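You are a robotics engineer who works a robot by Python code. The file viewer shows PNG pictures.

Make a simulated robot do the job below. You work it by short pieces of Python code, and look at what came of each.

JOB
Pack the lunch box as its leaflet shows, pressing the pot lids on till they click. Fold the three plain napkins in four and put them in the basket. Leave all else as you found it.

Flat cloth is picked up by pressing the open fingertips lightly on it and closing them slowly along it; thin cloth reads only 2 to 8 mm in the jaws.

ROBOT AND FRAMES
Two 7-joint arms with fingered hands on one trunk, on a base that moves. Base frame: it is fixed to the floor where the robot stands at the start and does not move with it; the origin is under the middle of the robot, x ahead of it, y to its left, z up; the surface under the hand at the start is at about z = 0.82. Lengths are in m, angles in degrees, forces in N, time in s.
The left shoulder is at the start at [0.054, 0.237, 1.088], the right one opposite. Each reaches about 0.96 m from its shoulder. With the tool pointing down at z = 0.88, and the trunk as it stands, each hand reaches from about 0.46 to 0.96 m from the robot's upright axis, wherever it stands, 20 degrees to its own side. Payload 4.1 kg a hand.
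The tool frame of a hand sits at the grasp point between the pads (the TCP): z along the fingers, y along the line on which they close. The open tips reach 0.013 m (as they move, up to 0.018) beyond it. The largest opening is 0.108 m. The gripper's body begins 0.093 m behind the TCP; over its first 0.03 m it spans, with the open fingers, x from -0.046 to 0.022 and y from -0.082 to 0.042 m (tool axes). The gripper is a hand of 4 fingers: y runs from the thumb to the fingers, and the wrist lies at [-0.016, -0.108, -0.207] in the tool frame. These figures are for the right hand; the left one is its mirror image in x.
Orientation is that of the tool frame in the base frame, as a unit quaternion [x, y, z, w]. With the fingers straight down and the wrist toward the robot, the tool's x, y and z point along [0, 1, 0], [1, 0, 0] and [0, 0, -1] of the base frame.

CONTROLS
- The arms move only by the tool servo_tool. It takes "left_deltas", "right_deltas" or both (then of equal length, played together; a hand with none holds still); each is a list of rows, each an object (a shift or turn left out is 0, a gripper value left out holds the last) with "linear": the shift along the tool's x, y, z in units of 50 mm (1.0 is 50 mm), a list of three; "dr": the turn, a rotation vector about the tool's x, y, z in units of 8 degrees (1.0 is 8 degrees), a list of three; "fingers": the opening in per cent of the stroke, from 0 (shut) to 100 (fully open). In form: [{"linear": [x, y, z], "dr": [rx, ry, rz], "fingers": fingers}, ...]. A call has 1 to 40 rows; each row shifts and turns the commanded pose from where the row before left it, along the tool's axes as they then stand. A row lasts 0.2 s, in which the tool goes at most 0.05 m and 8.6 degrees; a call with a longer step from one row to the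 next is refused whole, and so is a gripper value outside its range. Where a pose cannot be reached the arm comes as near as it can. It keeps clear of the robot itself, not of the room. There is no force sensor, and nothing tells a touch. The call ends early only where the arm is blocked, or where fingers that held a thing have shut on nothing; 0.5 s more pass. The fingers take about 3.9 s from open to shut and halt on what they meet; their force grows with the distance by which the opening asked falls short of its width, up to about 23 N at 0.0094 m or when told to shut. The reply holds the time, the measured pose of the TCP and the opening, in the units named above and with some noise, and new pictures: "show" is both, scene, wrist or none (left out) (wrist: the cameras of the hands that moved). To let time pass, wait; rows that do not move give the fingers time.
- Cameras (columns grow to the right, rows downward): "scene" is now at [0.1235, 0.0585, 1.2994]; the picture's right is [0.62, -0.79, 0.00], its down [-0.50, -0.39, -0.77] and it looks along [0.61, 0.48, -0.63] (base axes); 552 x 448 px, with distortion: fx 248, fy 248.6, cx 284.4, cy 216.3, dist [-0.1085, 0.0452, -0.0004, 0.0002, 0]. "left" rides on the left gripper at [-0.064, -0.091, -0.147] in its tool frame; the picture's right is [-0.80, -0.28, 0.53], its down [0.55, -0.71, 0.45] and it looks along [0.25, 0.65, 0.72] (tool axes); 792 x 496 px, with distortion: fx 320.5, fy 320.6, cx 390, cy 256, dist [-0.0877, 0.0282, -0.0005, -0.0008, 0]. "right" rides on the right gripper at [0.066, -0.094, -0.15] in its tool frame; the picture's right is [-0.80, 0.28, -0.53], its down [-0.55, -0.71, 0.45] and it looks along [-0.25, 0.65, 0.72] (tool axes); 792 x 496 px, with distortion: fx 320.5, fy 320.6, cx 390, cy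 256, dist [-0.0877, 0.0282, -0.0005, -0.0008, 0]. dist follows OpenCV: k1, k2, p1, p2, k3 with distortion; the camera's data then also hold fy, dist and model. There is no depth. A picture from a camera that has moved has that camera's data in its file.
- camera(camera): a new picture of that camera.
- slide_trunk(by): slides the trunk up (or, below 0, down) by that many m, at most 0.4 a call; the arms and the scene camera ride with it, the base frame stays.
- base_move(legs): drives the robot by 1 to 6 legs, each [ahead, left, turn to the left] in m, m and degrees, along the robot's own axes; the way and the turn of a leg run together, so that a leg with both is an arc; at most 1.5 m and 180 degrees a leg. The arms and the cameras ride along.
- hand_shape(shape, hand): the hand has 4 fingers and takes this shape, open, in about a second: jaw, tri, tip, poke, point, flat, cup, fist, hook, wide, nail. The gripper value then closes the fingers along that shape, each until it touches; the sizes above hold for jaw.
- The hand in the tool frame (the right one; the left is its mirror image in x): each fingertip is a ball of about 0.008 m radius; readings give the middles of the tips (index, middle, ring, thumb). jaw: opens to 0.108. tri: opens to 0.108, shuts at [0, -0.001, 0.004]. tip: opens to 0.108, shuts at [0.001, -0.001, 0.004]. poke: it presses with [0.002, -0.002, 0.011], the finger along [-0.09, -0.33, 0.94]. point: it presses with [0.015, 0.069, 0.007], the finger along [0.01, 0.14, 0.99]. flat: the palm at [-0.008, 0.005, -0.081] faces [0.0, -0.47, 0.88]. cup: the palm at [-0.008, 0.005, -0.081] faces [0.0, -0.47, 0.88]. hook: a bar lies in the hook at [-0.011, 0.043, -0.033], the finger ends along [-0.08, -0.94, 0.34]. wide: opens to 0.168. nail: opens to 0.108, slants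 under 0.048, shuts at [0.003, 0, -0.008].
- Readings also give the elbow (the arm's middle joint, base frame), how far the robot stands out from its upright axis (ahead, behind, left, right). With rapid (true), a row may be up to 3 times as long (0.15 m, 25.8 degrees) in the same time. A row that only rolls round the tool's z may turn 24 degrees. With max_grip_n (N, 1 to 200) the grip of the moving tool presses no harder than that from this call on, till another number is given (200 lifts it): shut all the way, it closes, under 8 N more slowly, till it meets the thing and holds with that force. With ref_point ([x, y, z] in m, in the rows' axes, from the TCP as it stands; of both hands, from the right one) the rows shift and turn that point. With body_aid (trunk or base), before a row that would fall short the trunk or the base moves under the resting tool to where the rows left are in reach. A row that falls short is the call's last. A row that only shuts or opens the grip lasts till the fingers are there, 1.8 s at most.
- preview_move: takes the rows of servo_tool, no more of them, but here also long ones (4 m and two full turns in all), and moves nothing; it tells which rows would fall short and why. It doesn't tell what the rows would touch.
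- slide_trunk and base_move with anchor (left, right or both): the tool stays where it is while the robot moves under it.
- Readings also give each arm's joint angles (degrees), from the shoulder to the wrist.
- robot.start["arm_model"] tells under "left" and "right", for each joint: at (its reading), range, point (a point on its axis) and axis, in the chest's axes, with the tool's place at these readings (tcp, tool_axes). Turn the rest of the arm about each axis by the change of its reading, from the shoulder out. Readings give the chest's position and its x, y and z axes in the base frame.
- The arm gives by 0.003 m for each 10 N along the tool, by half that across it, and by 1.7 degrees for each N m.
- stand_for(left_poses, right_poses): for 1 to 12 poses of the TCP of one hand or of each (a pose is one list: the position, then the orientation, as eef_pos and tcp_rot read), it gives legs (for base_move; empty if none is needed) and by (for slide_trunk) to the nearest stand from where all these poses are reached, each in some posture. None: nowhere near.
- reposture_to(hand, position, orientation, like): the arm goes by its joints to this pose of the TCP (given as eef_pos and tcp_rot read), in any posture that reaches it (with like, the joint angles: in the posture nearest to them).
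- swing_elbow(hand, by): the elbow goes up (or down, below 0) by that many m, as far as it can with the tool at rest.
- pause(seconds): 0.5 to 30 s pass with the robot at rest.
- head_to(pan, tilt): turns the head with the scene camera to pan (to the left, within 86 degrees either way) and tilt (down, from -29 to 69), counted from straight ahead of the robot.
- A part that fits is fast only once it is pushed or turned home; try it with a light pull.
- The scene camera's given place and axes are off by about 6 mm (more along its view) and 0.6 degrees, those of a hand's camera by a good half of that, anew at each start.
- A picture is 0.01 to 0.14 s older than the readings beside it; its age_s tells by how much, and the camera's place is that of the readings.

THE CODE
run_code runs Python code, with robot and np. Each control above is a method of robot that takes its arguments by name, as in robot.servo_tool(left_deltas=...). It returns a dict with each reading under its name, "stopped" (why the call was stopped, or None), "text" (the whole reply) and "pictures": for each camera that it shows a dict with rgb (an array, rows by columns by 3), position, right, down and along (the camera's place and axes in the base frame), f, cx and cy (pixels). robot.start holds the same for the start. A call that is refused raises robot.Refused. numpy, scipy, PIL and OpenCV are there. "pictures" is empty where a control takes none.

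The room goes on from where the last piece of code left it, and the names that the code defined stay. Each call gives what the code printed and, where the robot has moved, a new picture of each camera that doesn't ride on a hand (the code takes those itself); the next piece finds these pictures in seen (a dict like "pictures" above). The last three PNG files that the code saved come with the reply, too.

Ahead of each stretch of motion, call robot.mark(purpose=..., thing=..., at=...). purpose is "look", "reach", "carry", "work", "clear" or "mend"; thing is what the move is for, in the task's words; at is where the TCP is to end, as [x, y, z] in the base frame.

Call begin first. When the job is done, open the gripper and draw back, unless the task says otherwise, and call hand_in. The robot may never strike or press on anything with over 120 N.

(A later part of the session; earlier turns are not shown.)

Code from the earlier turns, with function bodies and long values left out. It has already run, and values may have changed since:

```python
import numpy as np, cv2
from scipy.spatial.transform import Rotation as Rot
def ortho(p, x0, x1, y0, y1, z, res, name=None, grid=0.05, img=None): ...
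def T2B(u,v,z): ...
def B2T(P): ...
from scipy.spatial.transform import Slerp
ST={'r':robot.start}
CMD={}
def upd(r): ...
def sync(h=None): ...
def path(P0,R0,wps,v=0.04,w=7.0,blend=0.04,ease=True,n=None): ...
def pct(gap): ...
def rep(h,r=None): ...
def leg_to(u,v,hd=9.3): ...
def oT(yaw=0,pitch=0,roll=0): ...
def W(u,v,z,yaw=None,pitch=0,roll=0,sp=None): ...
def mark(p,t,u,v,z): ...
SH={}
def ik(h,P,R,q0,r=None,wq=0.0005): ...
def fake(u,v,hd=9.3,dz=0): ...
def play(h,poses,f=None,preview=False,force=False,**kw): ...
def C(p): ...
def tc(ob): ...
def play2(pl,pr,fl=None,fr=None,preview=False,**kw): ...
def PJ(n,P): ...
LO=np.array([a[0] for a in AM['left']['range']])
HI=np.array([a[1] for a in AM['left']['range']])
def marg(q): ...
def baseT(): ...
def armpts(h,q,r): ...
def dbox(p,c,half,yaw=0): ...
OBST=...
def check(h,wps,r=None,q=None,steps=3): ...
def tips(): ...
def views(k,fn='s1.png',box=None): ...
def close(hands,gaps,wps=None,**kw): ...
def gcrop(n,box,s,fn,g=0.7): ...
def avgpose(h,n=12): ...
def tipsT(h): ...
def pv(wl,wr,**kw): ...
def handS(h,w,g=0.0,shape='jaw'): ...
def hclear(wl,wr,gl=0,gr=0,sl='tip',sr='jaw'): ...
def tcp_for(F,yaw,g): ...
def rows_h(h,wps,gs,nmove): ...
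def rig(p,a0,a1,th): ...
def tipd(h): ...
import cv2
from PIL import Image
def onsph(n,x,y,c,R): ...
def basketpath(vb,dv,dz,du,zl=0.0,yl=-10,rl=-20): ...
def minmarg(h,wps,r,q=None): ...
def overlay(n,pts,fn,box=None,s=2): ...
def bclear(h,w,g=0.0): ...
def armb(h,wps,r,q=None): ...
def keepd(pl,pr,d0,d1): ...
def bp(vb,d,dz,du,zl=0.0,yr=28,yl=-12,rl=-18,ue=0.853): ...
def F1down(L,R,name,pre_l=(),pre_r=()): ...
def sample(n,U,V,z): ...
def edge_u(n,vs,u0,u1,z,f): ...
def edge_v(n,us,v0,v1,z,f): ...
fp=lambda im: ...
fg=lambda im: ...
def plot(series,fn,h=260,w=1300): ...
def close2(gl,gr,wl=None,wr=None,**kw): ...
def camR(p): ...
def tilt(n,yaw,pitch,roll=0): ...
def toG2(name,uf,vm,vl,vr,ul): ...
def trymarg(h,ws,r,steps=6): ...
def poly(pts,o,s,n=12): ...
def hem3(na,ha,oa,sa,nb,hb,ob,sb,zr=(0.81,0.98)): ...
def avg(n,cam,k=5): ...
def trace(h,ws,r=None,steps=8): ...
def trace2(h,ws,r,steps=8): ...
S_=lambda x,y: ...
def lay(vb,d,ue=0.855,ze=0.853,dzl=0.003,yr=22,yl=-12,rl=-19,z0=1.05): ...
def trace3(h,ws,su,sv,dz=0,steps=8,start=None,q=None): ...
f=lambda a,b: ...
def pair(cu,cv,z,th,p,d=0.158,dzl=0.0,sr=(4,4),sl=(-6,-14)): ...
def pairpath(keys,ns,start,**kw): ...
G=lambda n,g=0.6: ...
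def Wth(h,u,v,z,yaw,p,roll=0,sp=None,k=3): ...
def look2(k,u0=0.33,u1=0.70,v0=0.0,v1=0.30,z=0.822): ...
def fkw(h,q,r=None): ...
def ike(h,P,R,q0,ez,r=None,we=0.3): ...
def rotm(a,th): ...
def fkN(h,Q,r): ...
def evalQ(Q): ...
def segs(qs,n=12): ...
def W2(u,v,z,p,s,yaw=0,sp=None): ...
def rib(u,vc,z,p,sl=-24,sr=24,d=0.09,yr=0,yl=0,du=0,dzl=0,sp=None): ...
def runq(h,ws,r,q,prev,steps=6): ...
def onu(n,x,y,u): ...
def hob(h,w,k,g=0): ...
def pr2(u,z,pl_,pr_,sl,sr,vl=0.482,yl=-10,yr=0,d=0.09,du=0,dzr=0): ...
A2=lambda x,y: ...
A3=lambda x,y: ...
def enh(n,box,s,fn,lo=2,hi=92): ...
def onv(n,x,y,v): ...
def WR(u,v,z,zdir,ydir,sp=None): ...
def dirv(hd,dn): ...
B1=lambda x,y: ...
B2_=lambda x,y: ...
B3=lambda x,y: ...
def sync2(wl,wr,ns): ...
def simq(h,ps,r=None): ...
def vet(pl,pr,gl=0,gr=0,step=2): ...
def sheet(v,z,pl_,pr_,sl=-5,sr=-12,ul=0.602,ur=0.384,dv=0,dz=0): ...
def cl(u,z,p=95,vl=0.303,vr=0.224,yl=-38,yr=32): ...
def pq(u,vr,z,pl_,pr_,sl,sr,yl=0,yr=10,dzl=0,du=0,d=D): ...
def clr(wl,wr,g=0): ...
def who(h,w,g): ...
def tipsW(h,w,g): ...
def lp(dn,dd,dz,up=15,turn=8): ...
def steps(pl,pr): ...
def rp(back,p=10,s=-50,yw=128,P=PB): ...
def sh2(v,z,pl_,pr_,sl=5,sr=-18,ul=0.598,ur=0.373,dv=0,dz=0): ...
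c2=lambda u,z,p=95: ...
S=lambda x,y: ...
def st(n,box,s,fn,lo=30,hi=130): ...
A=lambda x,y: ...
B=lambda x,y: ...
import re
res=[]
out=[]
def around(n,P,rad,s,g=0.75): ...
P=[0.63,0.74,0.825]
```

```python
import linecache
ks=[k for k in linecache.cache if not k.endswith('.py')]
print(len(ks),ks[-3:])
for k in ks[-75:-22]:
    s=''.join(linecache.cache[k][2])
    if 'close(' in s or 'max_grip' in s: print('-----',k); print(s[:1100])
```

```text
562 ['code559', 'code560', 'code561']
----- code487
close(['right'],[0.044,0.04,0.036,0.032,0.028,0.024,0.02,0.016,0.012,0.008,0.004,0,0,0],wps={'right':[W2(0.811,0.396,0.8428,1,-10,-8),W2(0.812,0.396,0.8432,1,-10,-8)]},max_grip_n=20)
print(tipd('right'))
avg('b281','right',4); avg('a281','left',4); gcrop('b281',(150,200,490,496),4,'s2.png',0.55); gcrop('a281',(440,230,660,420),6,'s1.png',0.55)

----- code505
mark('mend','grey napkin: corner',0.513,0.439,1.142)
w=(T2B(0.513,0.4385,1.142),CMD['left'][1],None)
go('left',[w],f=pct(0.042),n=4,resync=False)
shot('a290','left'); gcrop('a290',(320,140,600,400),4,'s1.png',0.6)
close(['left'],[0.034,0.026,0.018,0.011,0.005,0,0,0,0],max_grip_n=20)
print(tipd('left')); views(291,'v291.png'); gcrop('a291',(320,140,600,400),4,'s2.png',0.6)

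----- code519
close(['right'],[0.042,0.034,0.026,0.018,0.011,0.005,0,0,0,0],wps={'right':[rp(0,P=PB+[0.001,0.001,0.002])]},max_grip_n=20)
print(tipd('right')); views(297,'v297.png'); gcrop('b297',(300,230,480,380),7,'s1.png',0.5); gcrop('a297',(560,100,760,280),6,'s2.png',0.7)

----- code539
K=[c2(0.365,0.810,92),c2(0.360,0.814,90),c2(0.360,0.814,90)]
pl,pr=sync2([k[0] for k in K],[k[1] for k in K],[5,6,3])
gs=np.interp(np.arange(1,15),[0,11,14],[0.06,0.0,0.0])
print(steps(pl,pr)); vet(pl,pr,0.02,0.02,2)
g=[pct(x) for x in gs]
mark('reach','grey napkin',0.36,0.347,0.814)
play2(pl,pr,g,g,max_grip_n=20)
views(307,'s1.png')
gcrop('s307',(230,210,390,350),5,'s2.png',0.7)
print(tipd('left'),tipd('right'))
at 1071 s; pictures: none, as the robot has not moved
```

```python
hits=[]
for k in ks:
    s=''.join(linecache.cache[k][2])
    if 'green napkin' in s and "mark(" in s: hits.append(k)
print(hits)
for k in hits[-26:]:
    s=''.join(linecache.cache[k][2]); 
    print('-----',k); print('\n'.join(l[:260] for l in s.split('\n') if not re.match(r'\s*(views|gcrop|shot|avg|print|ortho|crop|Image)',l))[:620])
```

```text
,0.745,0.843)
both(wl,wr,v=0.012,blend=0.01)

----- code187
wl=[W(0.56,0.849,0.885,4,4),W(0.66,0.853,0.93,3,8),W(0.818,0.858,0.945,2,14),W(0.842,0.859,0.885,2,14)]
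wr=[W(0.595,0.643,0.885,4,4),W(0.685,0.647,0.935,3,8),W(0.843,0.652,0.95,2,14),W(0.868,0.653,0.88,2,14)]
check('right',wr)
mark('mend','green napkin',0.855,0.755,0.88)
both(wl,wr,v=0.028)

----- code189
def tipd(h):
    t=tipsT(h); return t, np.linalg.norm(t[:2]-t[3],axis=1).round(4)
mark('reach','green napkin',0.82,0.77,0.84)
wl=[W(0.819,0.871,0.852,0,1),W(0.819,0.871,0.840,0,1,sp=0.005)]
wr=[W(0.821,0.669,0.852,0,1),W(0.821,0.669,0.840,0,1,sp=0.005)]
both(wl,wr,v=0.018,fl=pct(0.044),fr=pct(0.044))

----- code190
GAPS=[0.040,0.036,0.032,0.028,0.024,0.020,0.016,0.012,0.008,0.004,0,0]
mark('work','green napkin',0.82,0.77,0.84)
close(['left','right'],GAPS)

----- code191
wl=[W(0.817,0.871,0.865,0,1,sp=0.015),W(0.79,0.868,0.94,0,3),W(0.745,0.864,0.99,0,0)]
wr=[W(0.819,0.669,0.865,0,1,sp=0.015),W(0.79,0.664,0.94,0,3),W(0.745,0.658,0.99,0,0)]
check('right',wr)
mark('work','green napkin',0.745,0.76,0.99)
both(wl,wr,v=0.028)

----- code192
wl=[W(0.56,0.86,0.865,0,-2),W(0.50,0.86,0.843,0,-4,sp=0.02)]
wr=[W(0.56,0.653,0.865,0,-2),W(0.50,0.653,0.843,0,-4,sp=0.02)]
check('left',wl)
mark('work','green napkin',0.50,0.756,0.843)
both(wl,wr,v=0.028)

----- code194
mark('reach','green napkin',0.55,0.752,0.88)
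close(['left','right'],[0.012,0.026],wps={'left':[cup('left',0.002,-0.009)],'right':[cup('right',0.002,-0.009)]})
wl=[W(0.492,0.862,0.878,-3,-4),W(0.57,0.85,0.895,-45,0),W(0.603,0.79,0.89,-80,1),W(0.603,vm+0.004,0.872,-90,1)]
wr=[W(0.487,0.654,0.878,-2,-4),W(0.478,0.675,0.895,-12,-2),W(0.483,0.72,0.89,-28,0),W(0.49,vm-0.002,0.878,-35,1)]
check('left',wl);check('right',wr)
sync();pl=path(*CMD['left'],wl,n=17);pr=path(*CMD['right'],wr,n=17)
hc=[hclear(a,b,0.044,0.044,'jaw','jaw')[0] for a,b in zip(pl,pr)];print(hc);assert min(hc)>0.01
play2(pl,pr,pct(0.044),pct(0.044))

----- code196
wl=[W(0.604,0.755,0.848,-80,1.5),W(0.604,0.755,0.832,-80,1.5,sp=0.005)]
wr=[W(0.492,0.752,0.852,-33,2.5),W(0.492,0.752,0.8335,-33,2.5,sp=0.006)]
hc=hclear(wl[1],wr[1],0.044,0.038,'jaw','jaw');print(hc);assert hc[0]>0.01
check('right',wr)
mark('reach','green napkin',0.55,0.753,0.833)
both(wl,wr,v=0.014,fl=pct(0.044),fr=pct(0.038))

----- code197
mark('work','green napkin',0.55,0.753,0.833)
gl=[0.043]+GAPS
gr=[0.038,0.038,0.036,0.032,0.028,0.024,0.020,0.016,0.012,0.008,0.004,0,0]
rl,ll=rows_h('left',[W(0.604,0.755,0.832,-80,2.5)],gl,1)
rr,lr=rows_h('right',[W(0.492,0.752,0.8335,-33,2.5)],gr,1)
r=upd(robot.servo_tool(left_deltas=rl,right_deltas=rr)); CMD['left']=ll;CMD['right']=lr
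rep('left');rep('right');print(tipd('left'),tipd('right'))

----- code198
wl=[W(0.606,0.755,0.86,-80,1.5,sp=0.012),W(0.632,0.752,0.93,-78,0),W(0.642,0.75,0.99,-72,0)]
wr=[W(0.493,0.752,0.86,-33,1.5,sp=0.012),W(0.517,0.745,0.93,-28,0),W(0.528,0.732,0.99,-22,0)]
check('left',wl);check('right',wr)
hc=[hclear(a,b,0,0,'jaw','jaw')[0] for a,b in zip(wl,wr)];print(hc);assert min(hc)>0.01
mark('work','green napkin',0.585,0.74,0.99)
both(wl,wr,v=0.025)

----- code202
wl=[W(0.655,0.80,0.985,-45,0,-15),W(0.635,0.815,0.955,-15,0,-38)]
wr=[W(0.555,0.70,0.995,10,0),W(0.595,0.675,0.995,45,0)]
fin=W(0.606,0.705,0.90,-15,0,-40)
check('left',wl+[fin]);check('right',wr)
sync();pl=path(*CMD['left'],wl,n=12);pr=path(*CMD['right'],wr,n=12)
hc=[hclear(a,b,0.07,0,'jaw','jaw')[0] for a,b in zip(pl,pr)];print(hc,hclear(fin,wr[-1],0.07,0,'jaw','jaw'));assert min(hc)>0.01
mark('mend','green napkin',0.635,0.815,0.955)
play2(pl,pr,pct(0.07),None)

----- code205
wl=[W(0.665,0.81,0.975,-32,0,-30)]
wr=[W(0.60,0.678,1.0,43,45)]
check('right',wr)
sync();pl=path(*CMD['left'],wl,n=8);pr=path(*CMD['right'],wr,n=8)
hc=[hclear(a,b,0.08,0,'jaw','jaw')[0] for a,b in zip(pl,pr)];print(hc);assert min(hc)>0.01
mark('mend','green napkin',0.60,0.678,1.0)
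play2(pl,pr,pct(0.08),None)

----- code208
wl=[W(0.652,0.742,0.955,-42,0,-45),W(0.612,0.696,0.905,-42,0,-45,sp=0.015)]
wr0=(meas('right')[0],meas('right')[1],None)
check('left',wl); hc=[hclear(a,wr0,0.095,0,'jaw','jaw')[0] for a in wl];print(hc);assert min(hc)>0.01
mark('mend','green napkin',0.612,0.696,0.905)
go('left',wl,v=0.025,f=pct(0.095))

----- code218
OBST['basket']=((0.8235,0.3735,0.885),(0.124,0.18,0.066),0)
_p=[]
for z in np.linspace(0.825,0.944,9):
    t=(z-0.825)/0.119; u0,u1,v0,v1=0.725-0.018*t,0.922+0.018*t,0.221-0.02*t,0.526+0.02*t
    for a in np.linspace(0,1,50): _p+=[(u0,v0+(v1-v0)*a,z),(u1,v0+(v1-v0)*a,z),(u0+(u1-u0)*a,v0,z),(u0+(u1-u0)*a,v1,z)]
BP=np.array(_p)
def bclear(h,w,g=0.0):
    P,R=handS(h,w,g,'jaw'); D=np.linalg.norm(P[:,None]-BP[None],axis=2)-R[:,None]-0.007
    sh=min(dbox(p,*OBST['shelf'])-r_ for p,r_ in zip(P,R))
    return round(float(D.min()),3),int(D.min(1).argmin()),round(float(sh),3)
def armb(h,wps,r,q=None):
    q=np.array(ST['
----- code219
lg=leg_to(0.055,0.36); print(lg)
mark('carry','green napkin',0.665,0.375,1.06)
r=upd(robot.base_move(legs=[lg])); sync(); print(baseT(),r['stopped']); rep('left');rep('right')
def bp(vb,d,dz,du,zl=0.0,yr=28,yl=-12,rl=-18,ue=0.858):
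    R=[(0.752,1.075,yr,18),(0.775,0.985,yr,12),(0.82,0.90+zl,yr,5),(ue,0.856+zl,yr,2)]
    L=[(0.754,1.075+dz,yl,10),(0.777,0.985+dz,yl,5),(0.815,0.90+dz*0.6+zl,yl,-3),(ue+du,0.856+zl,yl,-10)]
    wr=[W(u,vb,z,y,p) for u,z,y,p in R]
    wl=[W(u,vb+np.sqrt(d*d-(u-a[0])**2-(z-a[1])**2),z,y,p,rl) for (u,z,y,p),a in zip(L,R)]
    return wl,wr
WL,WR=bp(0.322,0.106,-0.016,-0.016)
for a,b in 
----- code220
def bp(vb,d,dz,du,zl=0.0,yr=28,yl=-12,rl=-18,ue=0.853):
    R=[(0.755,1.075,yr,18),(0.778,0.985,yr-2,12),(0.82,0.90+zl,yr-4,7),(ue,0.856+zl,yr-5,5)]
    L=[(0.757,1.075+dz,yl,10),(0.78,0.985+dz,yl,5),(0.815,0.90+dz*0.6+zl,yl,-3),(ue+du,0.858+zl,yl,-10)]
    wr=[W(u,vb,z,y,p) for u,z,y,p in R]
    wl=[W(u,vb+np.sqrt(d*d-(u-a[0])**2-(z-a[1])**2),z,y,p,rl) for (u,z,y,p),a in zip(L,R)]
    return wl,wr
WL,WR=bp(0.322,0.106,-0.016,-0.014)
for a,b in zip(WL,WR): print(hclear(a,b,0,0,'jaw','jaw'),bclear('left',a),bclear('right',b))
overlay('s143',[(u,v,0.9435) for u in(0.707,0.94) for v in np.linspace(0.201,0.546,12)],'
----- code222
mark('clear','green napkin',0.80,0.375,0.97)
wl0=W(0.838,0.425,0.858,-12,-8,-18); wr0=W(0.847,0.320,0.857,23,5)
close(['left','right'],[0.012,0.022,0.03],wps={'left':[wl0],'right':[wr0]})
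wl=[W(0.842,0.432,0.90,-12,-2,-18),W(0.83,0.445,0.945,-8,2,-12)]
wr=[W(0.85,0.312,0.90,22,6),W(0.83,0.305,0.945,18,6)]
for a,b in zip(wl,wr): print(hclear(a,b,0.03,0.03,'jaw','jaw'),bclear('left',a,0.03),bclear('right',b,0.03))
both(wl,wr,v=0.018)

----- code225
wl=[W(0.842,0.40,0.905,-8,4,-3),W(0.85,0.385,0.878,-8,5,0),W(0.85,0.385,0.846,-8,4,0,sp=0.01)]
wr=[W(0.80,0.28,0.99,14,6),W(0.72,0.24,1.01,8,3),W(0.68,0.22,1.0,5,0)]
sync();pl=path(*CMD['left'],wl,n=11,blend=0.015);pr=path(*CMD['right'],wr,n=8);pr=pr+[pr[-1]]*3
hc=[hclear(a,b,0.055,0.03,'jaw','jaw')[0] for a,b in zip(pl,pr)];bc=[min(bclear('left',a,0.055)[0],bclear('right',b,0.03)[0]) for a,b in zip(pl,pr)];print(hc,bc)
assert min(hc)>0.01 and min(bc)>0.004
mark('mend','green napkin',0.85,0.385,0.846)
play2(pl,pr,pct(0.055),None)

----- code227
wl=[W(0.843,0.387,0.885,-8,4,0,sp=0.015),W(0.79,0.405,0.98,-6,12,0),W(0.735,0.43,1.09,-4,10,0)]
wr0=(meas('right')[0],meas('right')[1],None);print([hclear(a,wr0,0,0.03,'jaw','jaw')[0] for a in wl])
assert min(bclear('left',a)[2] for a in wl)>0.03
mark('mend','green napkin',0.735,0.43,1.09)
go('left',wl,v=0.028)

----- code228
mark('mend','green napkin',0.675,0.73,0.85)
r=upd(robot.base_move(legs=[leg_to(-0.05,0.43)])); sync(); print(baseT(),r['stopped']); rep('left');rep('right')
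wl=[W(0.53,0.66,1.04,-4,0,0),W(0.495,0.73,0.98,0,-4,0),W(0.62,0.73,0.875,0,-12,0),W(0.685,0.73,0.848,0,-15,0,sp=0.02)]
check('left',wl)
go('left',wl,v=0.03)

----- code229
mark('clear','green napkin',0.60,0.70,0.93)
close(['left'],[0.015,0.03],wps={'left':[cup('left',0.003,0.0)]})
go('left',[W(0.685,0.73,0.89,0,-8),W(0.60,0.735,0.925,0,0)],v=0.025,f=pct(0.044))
at 1071 s; pictures: none, as the robot has not moved
```

```python
K=[(W2(0.80,0.484,1.0,11,-12,-8),W2(0.80,0.384,1.0,9,23,1)),(W2(0.715,0.485,0.995,6,-18,0),W2(0.715,0.375,0.995,6,18,0))]
pl,pr=sync2([k[0] for k in K],[k[1] for k in K],[3,4])
print(steps(pl,pr)); aa,ob=vet(pl,pr,0.044,0.044,1)
g=[pct(x) for x in np.linspace(0.026,0.044,7)]
assert ob['basket']>0.015 and ob['shelf']>0.03
mark('reach','green napkin',0.56,0.745,0.995)
play2(pl,pr,g,g)
# clearance at the new stand
r2=fake(-0.145,0.735,dz=0.125)
for h in ('left','right'):
    q=np.array(ST['r'][h+'_joint angles']); print(h,min(dbox(p,*OBST['box'])-r_ for p,r_ in armpts(h,q,r2)))
print(leg_to(-0.145,0.735))
```

```text
[(np.float64(0.026), np.float64(2.6)), (np.float64(0.026), np.float64(1.5))]
marg 28 29 err 0.0 0.0 arm-arm 0.031 {'shelf': 0.058, 'bracket': 0.086, 'basket': 0.03} d 0.096 0.11 qL [ 44.  25. -31. 109.  26. -87.  59.] qR [ 47.  24. -36. 108.  25. -86.  63.]
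left t 1072.6 T [0.7152 0.4833 0.9941] err mm [ 0.2 -1.7 -0.9] rot err [-0.   0.1  0.3] gap 0.0422 q [44.7, 24.7, -32.0, 109.6, 25.3, -87.0, 59.8] elbow [0.39 0.76 0.98] stopped None
right t 1072.6 T [0.7155 0.3742 0.9947] err mm [ 0.5 -0.8 -0.3] rot err [ 0.   0.2 -0. ] gap 0.0442 q [47.0, 24.3, -35.5, 108.3, 25.5, -86.1, 62.8] elbow [0.4  0.08 0.99] stopped None
left 0.1506617039528925
right 0.3993596509159044
[-0.1586075337572172, 0.31590875551992553, 0.6000000000000014]
at 1073 s; pictures: scene
```

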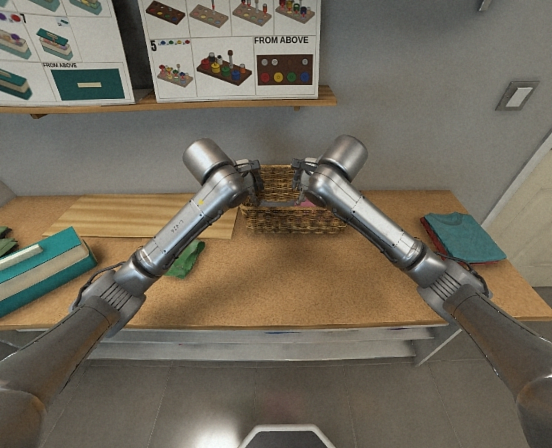

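```python
r=upd(robot.base_move(legs=[leg_to(-0.145,0.735)])); sync()
print(baseT(),r['stopped']); rep('left');rep('right')
views(315,'s1.png')
avg('a315','left',4);avg('b315','right',4);avg('s315','scene',4)
P=[0.63,0.74,0.825]
Image.fromarray(np.hstack([around('a315',P,130,3),around('b315',P,130,3)])).save('s2.png')
ortho(C('s315'),0.40,0.80,0.55,0.95,0.824,0.0005,'s3.png',0.05)
```

```text
(np.float64(-0.1487974487569072), np.float64(0.7367300246653692), 0.7999999999999989) None
left t 1075.4 T [0.5516 0.8122 0.9952] err mm [0. 0. 0.] rot err [0. 0. 0.] gap 0.0423 q [44.8, 24.8, -32.0, 109.6, 25.5, -87.1, 59.8] elbow [0.22 1.08 0.98] stopped None
right t 1075.4 T [0.5534 0.7021 0.9955] err mm [0. 0. 0.] rot err [0. 0. 0.] gap 0.0442 q [47.0, 24.4, -35.4, 108.3, 25.6, -86.1, 62.7] elbow [0.24 0.4  0.99] stopped None
at 1075 s; pictures: scene, s1.png, s2.png, s3.png
```

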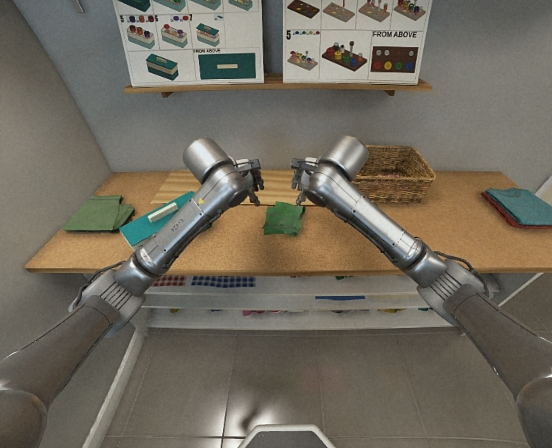

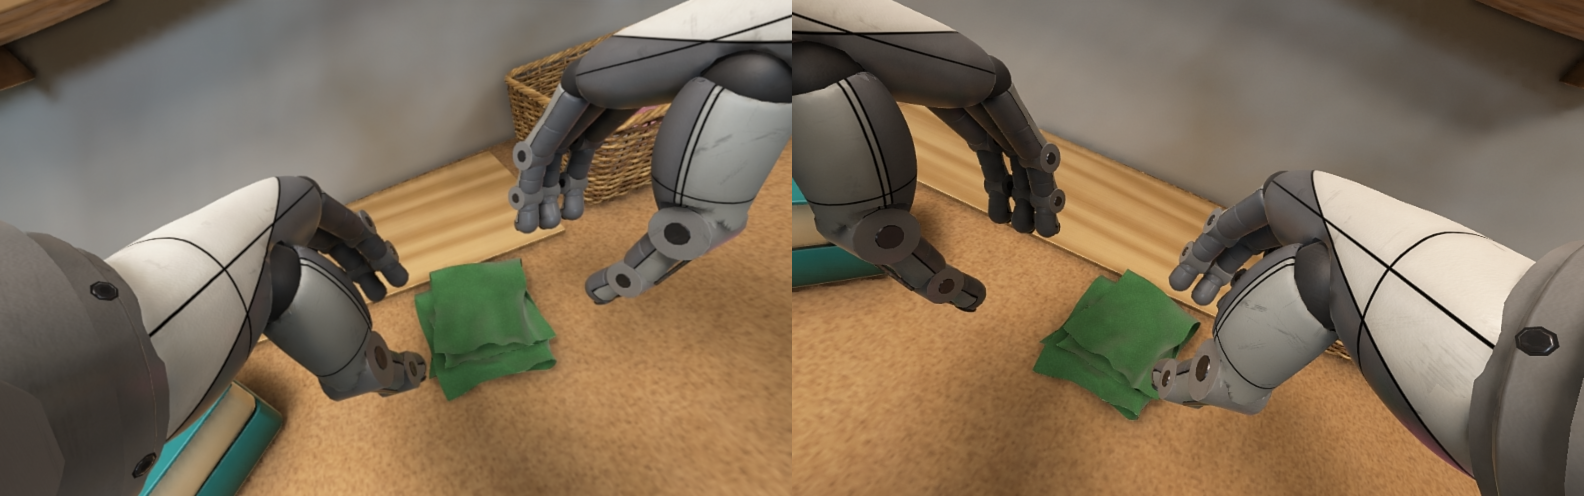

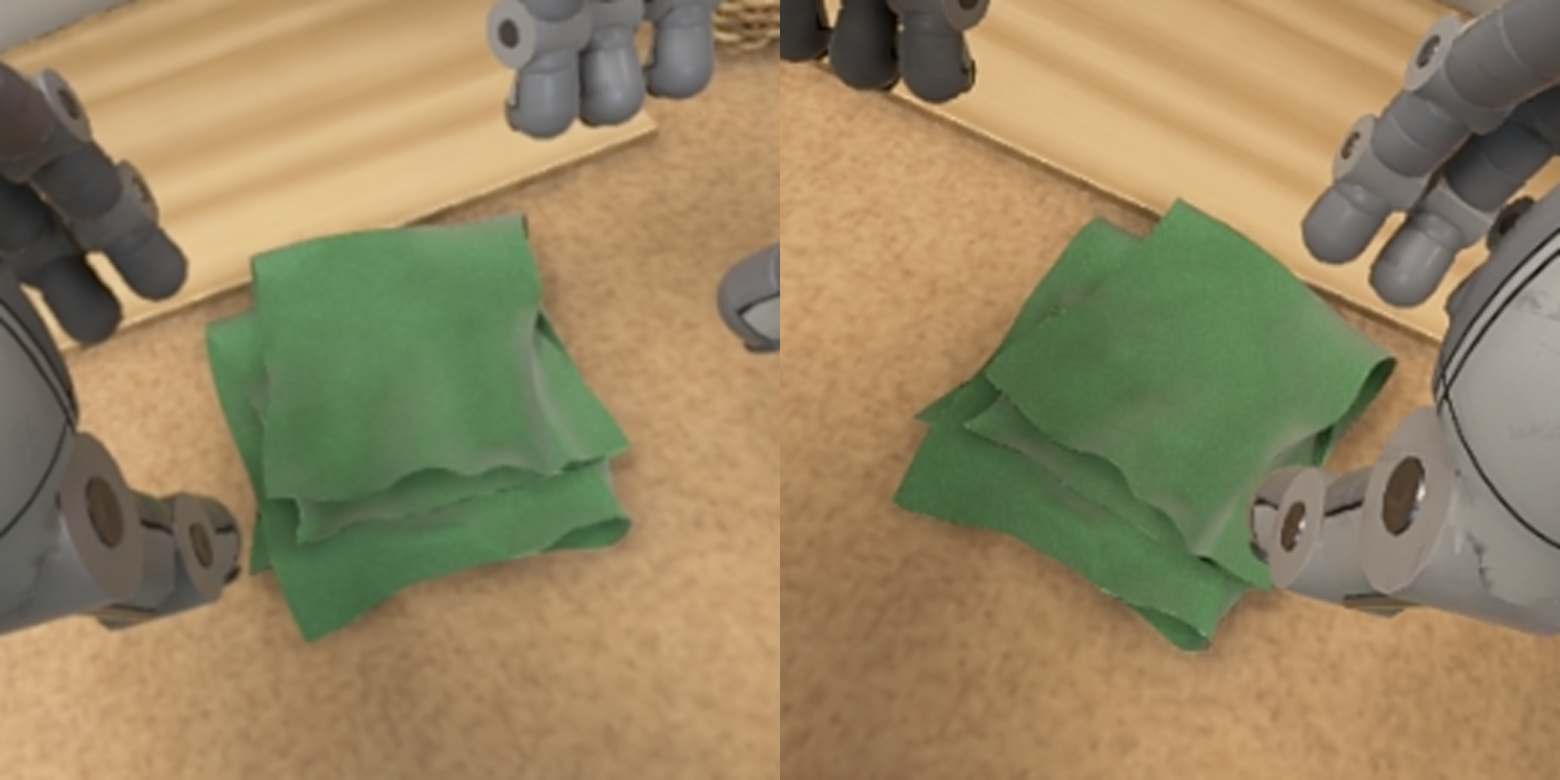

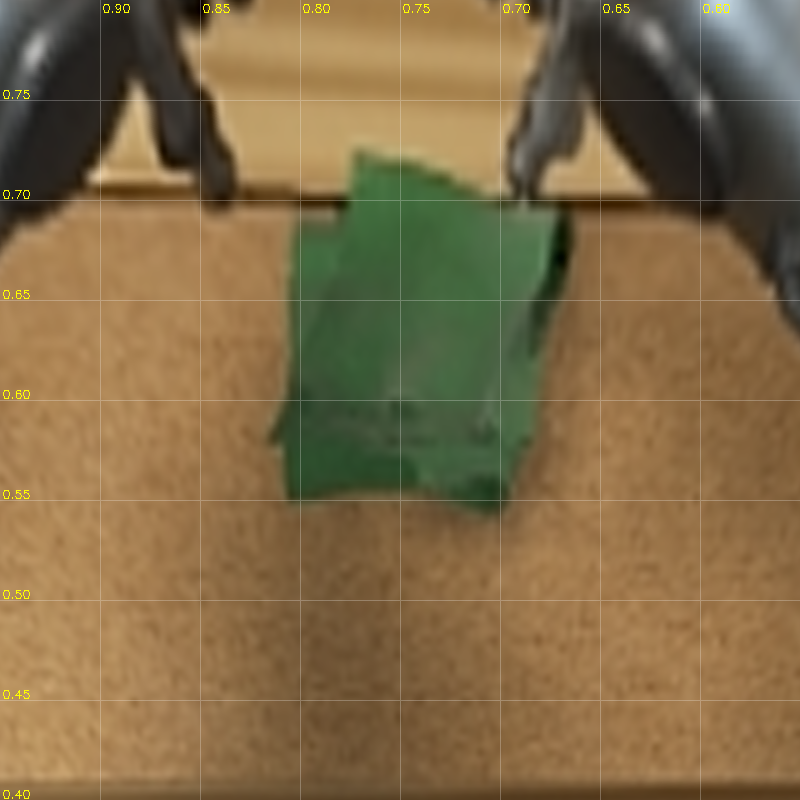

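```python
avg('a315','left',8);avg('b315','right',8)
gcrop('a315',(405,245,570,410),7,'s1.png',0.65)
gcrop('b315',(235,260,415,425),7,'s2.png',0.65)
```

```text
at 1075 s; pictures: s1.png, s2.png
```

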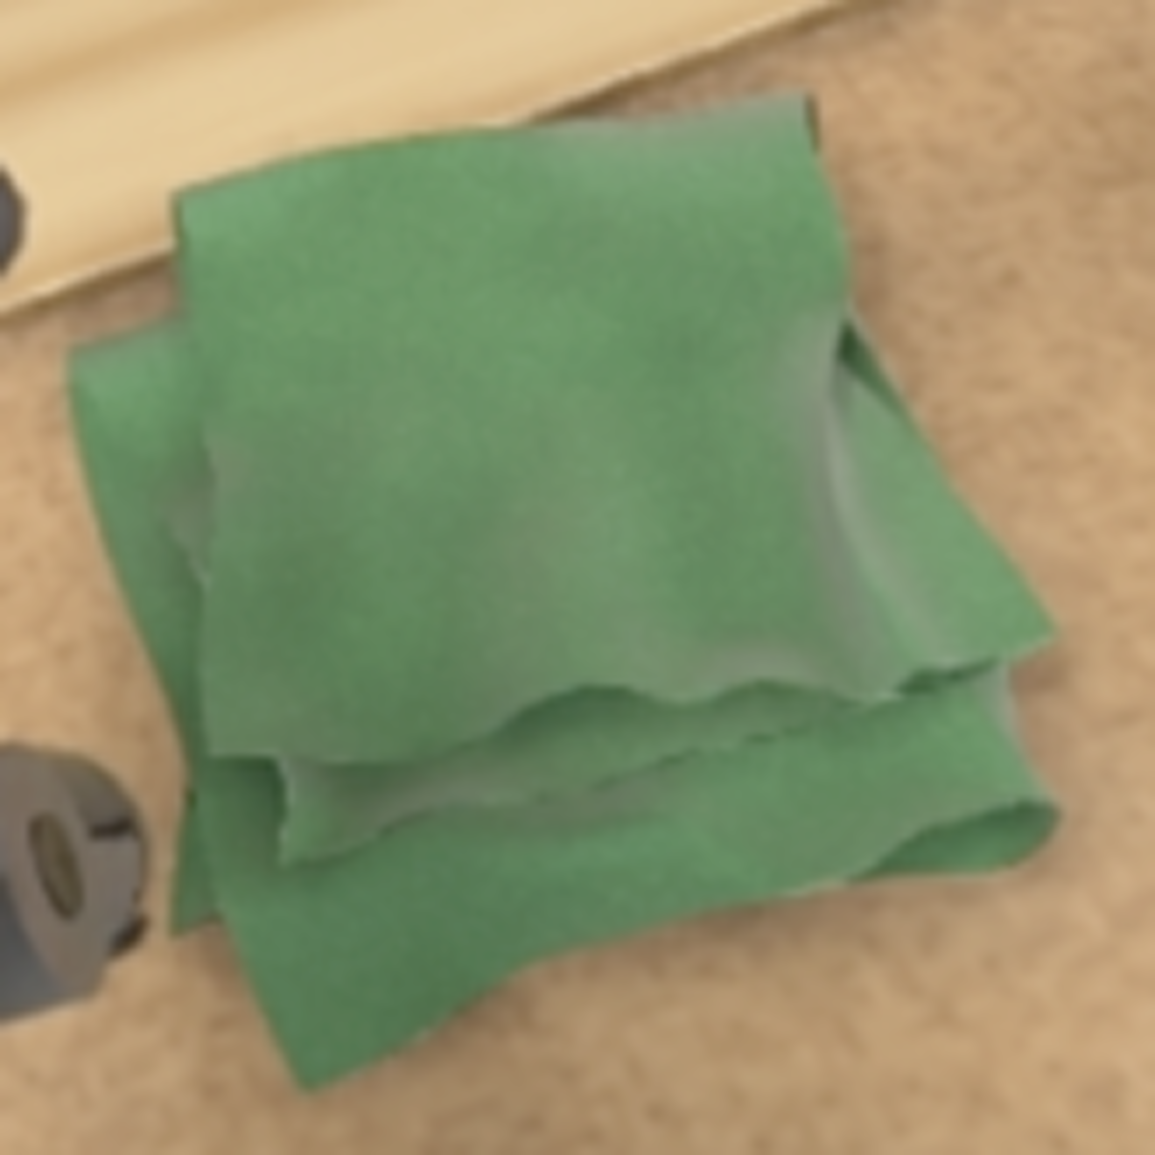

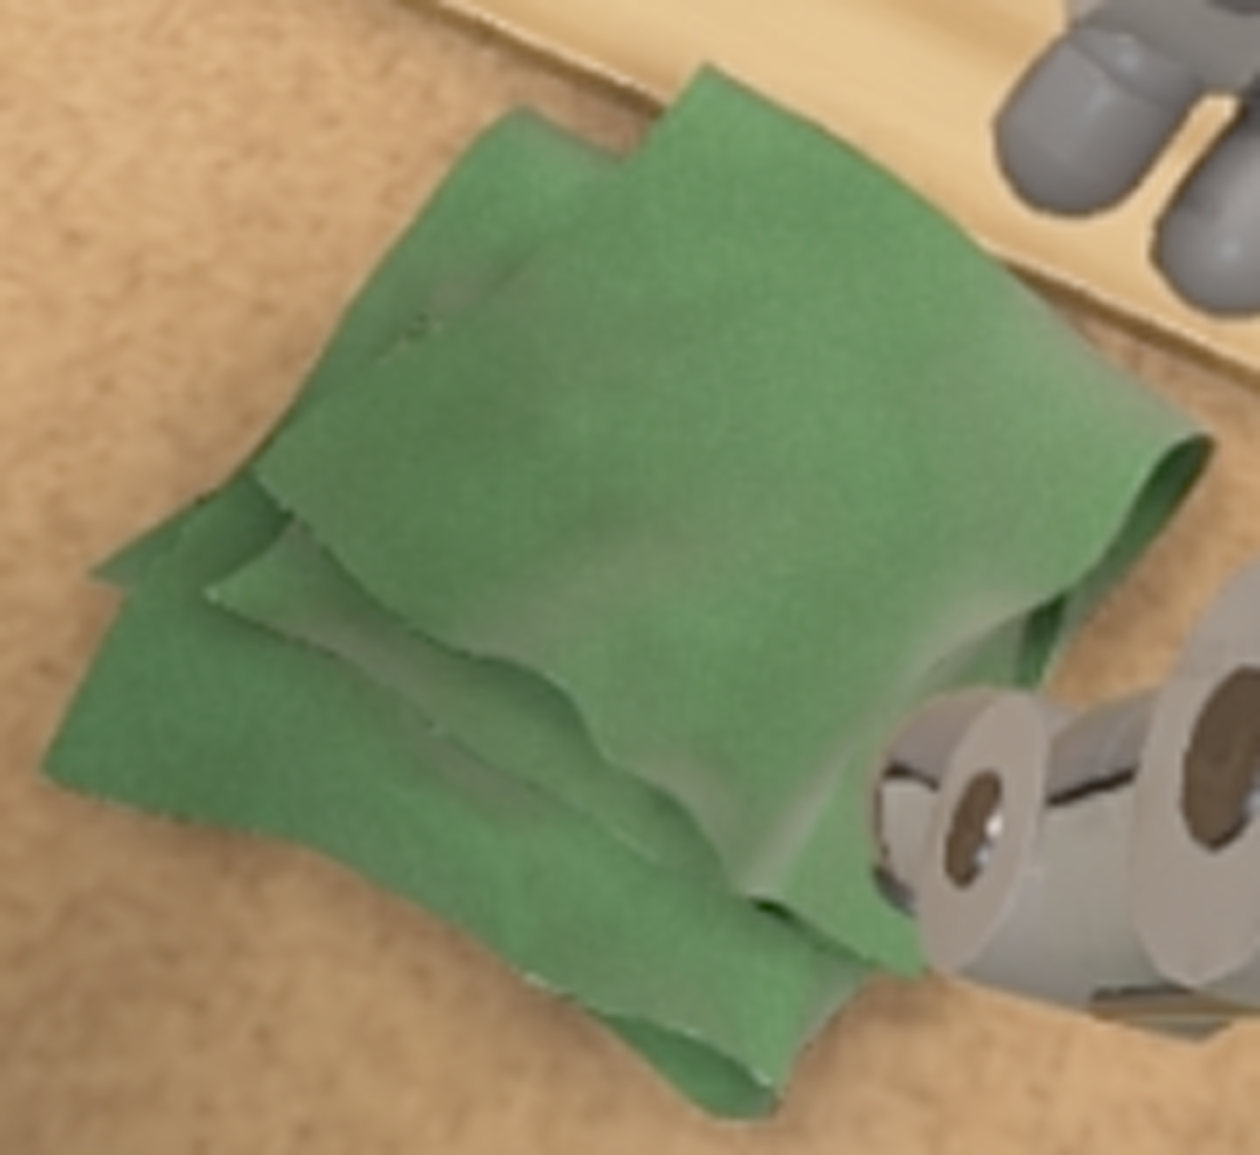

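```python
A=lambda x,y:('a315',405+(x+.5)/7-.5,245+(y+.5)/7-.5)
B=lambda x,y:('b315',235+(x+.5)/7-.5,260+(y+.5)/7-.5)
for nm,a,b in [('OT',(208,753),(250,468)),('IT',(282,866),(205,597)),('IB',(310,1092),(42,773)),('OB',(170,937),(88,573)),('top fold end',(1058,632),(925,977)),('bot fold end',(1056,815),(772,1100)),('S',(880,700),(745,895)),('OT wave',(590,684),(545,675)),('OT wave2',(770,681),(680,800)),('spine outer L',(176,195),(707,62)),('spine inner L',(68,355),(520,105)),('spine R',(808,93),(1205,433)),('ridge',(848,310),(1065,592)),('IB mid',(850,882),(590,1010)),('IBmid2',(530,968),(300,843))]:
    print(nm,end=' '); tc([A(*a),B(*b)])
```

```text
OT [0.5979 0.7985 0.8455] [array([0.2, 0.5]), array([ 0.3, -0.6])]
IT [0.5789 0.7944 0.843 ] [array([0.2, 0.5]), array([ 0.2, -0.5])]
IB [0.5511 0.8021 0.8349] [array([0.1, 0.3]), array([ 0.2, -0.3])]
OB [0.58   0.8134 0.8317] [array([0.2, 0.4]), array([ 0.2, -0.4])]
top fold end [0.5668 0.6845 0.849 ] [array([0.1, 0.2]), array([ 0.1, -0.2])]
bot fold end [0.546  0.6974 0.8448] [array([-0., -0.]), array([-0. ,  0.1])]
S [0.5675 0.7105 0.849 ] [array([0., 0.]), array([ 0., -0.])]
OT wave [0.5805 0.7462 0.8584] [array([0.1, 0.2]), array([ 0.1, -0.2])]
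OT wave2 [0.574  0.7232 0.8533] [array([-0. , -0.1]), array([-0. ,  0.1])]
spine outer L [0.693  0.7693 0.8546] [array([0.1, 0.2]), array([ 0.1, -0.2])]
spine inner L [0.6831 0.7968 0.8367] [array([0.1, 0.2]), array([ 0.1, -0.2])]
spine R [0.6567 0.6718 0.8627] [array([0.2, 0.5]), array([ 0.2, -0.5])]
ridge [0.6248 0.6837 0.8535] [array([-0.4, -0.9]), array([-0.4,  1. ])]
IB mid [0.5513 0.7233 0.8346] [array([0.1, 0.2]), array([ 0.1, -0.2])]
IBmid2 [0.5567 0.7677 0.8337] [array([0.1, 0.2]), array([ 0.1, -0.2])]
at 1075 s; pictures: none, as the robot has not moved
```

```python
print(ST['r']['right_fingertips'],ST['r']['left_fingertips'])
# table height by stereo on the cork texture
best=[]
for z in np.arange(0.810,0.830,0.001):
    a=ortho(C('a315'),0.50,0.535,0.66,0.76,z,0.0005).astype(float).mean(2); b=ortho(C('b315'),0.50,0.535,0.66,0.76,z,0.0005).astype(float).mean(2)
    a-=cv2.GaussianBlur(a,(0,0),6); b-=cv2.GaussianBlur(b,(0,0),6)
    m=cv2.matchTemplate(a.astype('f4'),b[6:-6,2:-2].astype('f4'),cv2.TM_CCOEFF_NORMED)
    best.append((round(float(z),3),round(float(m[:,2].max()),2)))
print(best)
tc([A(985,872),B(715,1115)]); tc([A(930,828),B(660,1015)])
```

```text
[[0.0086, 0.0288, 0.0038], [-0.0106, 0.0297, 0.0039], [-0.0278, 0.0303, 0.0014], [-0.0015, -0.0298, 0.0033]] [[-0.0091, 0.03, 0.005], [0.0103, 0.03, 0.0046], [0.028, 0.0309, 0.0007], [0.0033, -0.0298, 0.0036]]
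[(0.81, 0.04), (0.811, 0.04), (0.812, 0.03), (0.813, 0.02), (0.814, 0.01), (0.815, -0.0), (0.816, -0.02), (0.817, -0.04), (0.818, -0.06), (0.819, -0.07), (0.82, -0.02), (0.821, 0.04), (0.822, 0.11), (0.823, 0.2), (0.824, 0.3), (0.825, 0.41), (0.826, 0.52), (0.827, 0.63), (0.828, 0.73), (0.829, 0.82)]
[0.5508 0.7023 0.8186] [array([0.4, 0.6]), array([ 0.2, -0.7])]
[0.5478 0.7147 0.8524] [array([0., 0.]), array([ 0., -0.])]
at 1075 s; pictures: none, as the robot has not moved
```

```python
def tabz(na,nb,u0,u1,v0,v1):
    best=[]
    for z in np.arange(0.812,0.842,0.001):
        a=ortho(C(na),u0,u1,v0,v1,z,0.0005).astype(float).mean(2); b=ortho(C(nb),u0,u1,v0,v1,z,0.0005).astype(float).mean(2)
        a-=cv2.GaussianBlur(a,(0,0),6); b-=cv2.GaussianBlur(b,(0,0),6)
        m=cv2.matchTemplate(a.astype('f4'),b[6:-6,2:-2].astype('f4'),cv2.TM_CCOEFF_NORMED)
        best.append((round(float(m[:,2].max()),2),round(float(z),3),int(m[:,2].argmax())-6))
    return max(best)
print(tabz('a315','b315',0.50,0.535,0.66,0.76),tabz('a315','b315',0.49,0.535,0.76,0.82),tabz('a315','b315',0.6,0.66,0.82,0.85))
ca,cb=np.array(C('a315')['position']),np.array(C('b315')['position']); print(ca,cb)
# the same corners from the scene camera
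for nm,(x,y) in {'IB':(0.549,0.806),'OB':(0.58,0.816),'botfold':(0.542,0.70)}.items(): print(nm,x,y)
```

```text
(0.97, 0.832, -1) (0.97, 0.83, -2) (0.19, 0.832, -4)
[0.43943343 0.79352906 1.1494845 ] [0.445976   0.71695531 1.14233965]
IB 0.549 0.806
OB 0.58 0.816
botfold 0.542 0.7
at 1075 s; pictures: none, as the robot has not moved
```

```python
def pin(F,zf,zt,g,yaw):
    # right hand: fingers' contact F (index/middle midpoint), thumb centre height zt
    d=g+0.017; p=np.degrees(np.arcsin((zf-zt)/d)); R=oT(yaw,p,0)
    P=T2B(F[0],F[1],zf)-R.apply([0,0.008+g/2,0.004]); return (P,R,None),p
F=(0.572,0.7215)
for g_,zf in ((0.044,0.8325),(0.03,0.8325),(0.015,0.833),(0.003,0.834)):
    w,p=pin(F,zf,0.8265,g_,80); print(g_,round(p,1),B2T(w[0]).round(4)); print(tipsW('right',w,g_).round(3))
w0,_=pin(F,0.8325,0.8265,0.044,80)
q=check('right',[W(0.56,0.69,0.93,40,5),W(0.565,0.69,0.87,78,5),w0,W(0.48,0.61,0.84,70,35),W(0.385,0.50,0.835,65,45)])
for vv in (0.585,0.62):
    q=check('left',[W(0.50,0.80,0.97,-10,30),W(0.38,0.70,0.88,-30,70),W(0.35,vv+0.04,0.80,-38,92),W(0.43,vv,0.775,-38,95),W(0.385,vv,0.815,-38,90)])
```

```text
0.044 5.6 [0.5667 0.6917 0.8335]
[[0.563 0.723 0.832]
 [0.582 0.72  0.832]
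 [0.6   0.716 0.836]
 [0.564 0.661 0.827]]
0.03 7.3 [0.568  0.6985 0.8335]
[[0.563 0.723 0.832]
 [0.582 0.72  0.832]
 [0.599 0.716 0.836]
 [0.565 0.675 0.827]]
0.015 11.7 [0.5692 0.7058 0.8338]
[[0.563 0.723 0.833]
 [0.582 0.72  0.833]
 [0.599 0.716 0.837]
 [0.567 0.69  0.827]]
0.003 22.0 [0.5702 0.7113 0.8341]
[[0.563 0.723 0.834]
 [0.582 0.72  0.834]
 [0.599 0.715 0.838]
 [0.568 0.703 0.827]]
right [0.56 0.69 0.93] marg 44 err 0.0 elbow [0.25 0.37 1.01] {}
right [0.565 0.69  0.87 ] marg 47 err 0.0 elbow [0.26 0.39 1.03] {}
right [0.567 0.692 0.834] marg 49 err 0.0 elbow [0.26 0.4  1.02] {}
right [0.48 0.61 0.84] marg 43 err 0.0 elbow [0.1  0.29 0.93] {'table': np.float64(0.063)}
right [0.385 0.5   0.835] marg 36 err 0.0 elbow [-0.04  0.25  0.91] {'table': np.float64(0.074)}
left [0.5  0.8  0.97] marg 24 err 0.0 elbow [0.16 1.11 0.93] {}
left [0.38 0.7  0.88] marg 44 err 0.0 elbow [0.06 1.13 0.88] {}
left [0.35  0.625 0.8  ] marg 11 err 0.0 elbow [0.1  1.02 0.87] {}
left [0.43  0.585 0.775] marg 0 err 0.77 elbow [0.17 0.9  0.91] {}
left [0.385 0.585 0.815] marg 17 err 0.0 elbow [0.2  0.96 0.93] {}
left [0.5  0.8  0.97] marg 24 err 0.0 elbow [0.16 1.11 0.93] {}
left [0.38 0.7  0.88] marg 44 err 0.0 elbow [0.06 1.13 0.88] {}
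left [0.35 0.66 0.8 ] marg 10 err 0.0 elbow [0.1  1.05 0.87] {}
left [0.43  0.62  0.775] marg 0 err 0.48 elbow [0.18 0.93 0.92] {}
left [0.385 0.62  0.815] marg 17 err 0.0 elbow [0.21 0.99 0.94] {}
at 1075 s; pictures: none, as the robot has not moved
```

```python
import io,contextlib
def mg(h,wps):
    q=np.array(ST['r'][h+'_joint angles']); prev=None; ms=[]
    for w in wps:
        seq=[(w[0],w[1])] if prev is None else [(prev[0]+(w[0]-prev[0])*t,Slerp([0,1],Rot.concatenate([prev[1],w[1]]))(t)) for t in np.linspace(0,1,4)[1:]]
        for P,R in seq: q,e=ik(h,P,R,q,ST['r'])
        ms.append(round(marg(q))); prev=w
    return ms,q.round()
for yaw,p in ((-38,85),(-48,85),(-48,92),(-55,90)):
    print(yaw,p,mg('left',[W(0.50,0.80,0.97,-10,30),W(0.38,0.70,0.88,-35,70),W(0.35,0.63,0.80,yaw,p),W(0.43,0.59,0.78,yaw,p),W(0.385,0.59,0.815,yaw,p)]))
for yaw,p in ((32,90),(22,90),(15,90)):
    print(yaw,p,mg('right',[W(0.48,0.61,0.84,70,35),W(0.385,0.50,0.835,65,45),W(0.35,0.46,0.81,yaw,p),W(0.39,0.51,0.80,yaw,p)]))
print(np.c_[LO,HI].T)
```

```text
-38 85 ([24, 30, 11, 1, 10], array([  23.,   11.,  -62.,   65., -136.,  -57.,  162.]))
-48 85 ([24, 30, 1, 0, 10], array([  52.,   13., -112.,   60.,  -90.,  -85.,  162.]))
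-48 92 ([24, 30, 0, 0, 6], array([  51.,    8., -114.,   50.,  -91.,  -92.,  166.]))
-55 90 ([24, 30, 0, 0, 0], array([  54.,    9., -118.,   51.,  -90.,  -91.,  172.]))
32 90 ([44, 35, 12, 15], array([  -6.,    8.,   14.,   83.,  149.,  -66., -126.]))
22 90 ([44, 35, 14, 17], array([  -9.,    2.,   17.,   87.,  147.,  -62., -132.]))
15 90 ([44, 35, 15, 18], array([ -10.,   -3.,   19.,   89.,  146.,  -60., -137.]))
[[ -66.  -23. -147.    2. -164. -115. -172.]
 [ 170.  147.  147.  144.  164.  115.  172.]]
at 1075 s; pictures: none, as the robot has not moved
```

```python
def mq(h,w,q0):
    q=np.array(q0,float)
    for i in range(2): q,e=ik(h,w[0],w[1],q,ST['r'])
    return round(marg(q)),round(float(e),2),q.round()
for v in (0.70,0.62,0.59):
  for yaw,p in ((-38,90),(-48,90)):
    print('L',v,yaw,p,mq('left',W(0.43,v,0.78,yaw,p),[17,12,-64,65,37,72,-17]),mq('left',W(0.385,v,0.815,yaw,p),[7,19,-61,88,37,55,-26])[0])
for v in (0.62,0.54,0.51):
  for yaw,p in ((32,90),(22,90)):
    print('R',v,yaw,p,mq('right',W(0.39,v,0.80,yaw,p),[1,5,-22,63,-4,71,12]))
```

```text
L 0.7 -38 90 (36, 0.0, array([ 18.,  13., -62.,  69.,  39.,  63., -18.])) 41
L 0.7 -48 90 (39, 0.0, array([ 22.,  16., -67.,  65.,  37.,  67.,  -8.])) 45
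L 0.62 -38 90 (27, 0.0, array([ 20.,   4., -64.,  61.,  39.,  64., -21.])) 31
L 0.62 -48 90 (30, 0.0, array([ 25.,   7., -68.,  57.,  38.,  66., -11.])) 35
L 0.59 -38 90 (23, 0.0, array([ 22.,  -0., -64.,  56.,  40.,  65., -22.])) 28
L 0.59 -48 90 (26, 0.0, array([ 26.,   3., -69.,  53.,  39.,  66., -12.])) 32
R 0.62 32 90 (29, 0.0, array([ -6.,   6., -20.,  77.,  -9.,  59.,  15.]))
R 0.62 22 90 (23, 0.0, array([ -9.,   0., -18.,  80.,  -8.,  56.,   7.]))
R 0.54 32 90 (37, 0.0, array([ -6.,  14., -18.,  77.,  -5.,  62.,  19.]))
R 0.54 22 90 (30, 0.0, array([ -9.,   7., -14.,  80.,  -5.,  58.,  12.]))
R 0.51 32 90 (39, 0.0, array([ -6.,  16., -16.,  76.,  -3.,  64.,  21.]))
R 0.51 22 90 (33, 0.0, array([ -9.,  10., -13.,  79.,  -4.,  59.,  14.]))
at 1075 s; pictures: none, as the robot has not moved
```

```python
w0,p0=pin(F,0.8325,0.8265,0.044,80)
wa=(w0[0]+[0,0,0.03],w0[1],None)
pr=path(*CMD['right'],[W(0.560,0.688,0.925,45,6,0),wa],n=12)
pl=[CMD['left']]*len(pr)
print(steps(pl,pr)); aa,ob=vet(pl,pr,0.044,0.044,1)
assert aa>0.02
mark('reach','green napkin',*B2T(wa[0]))
play('right',pr)
views(316,'s1.png')
avg('a316','left',4);avg('b316','right',4)
gcrop('a316',(400,200,660,420),5,'s2.png',0.65)
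gcrop('b316',(220,200,520,480),4,'s3.png',0.65)
print(tipsT('right'))
```

```text
[(np.float64(0.0), np.float64(0.0)), (np.float64(0.013), np.float64(7.2))]
marg 28 31 err 0.0 0.0 arm-arm 0.037 {'table': 0.03} d 0.112 0.179 qL [ 45.  25. -32. 109.  26. -87.  60.] qR [ 54.  30. -43.  79.  82. -66. -37.]
right t 1078.1 T [0.5674 0.6913 0.8632] err mm [ 0.6 -0.4 -0.3] rot err [0.3 0.  0.4] gap 0.0442 q [55.1, 31.1, -44.8, 79.4, 84.0, -64.1, -37.2] elbow [0.27 0.38 1.05] stopped None
[[0.5638 0.7214 0.8624]
 [0.5828 0.719  0.8624]
 [0.5999 0.7165 0.8649]
 [0.5639 0.6622 0.8568]]
at 1078 s; pictures: scene, s1.png, s2.png, s3.png
```

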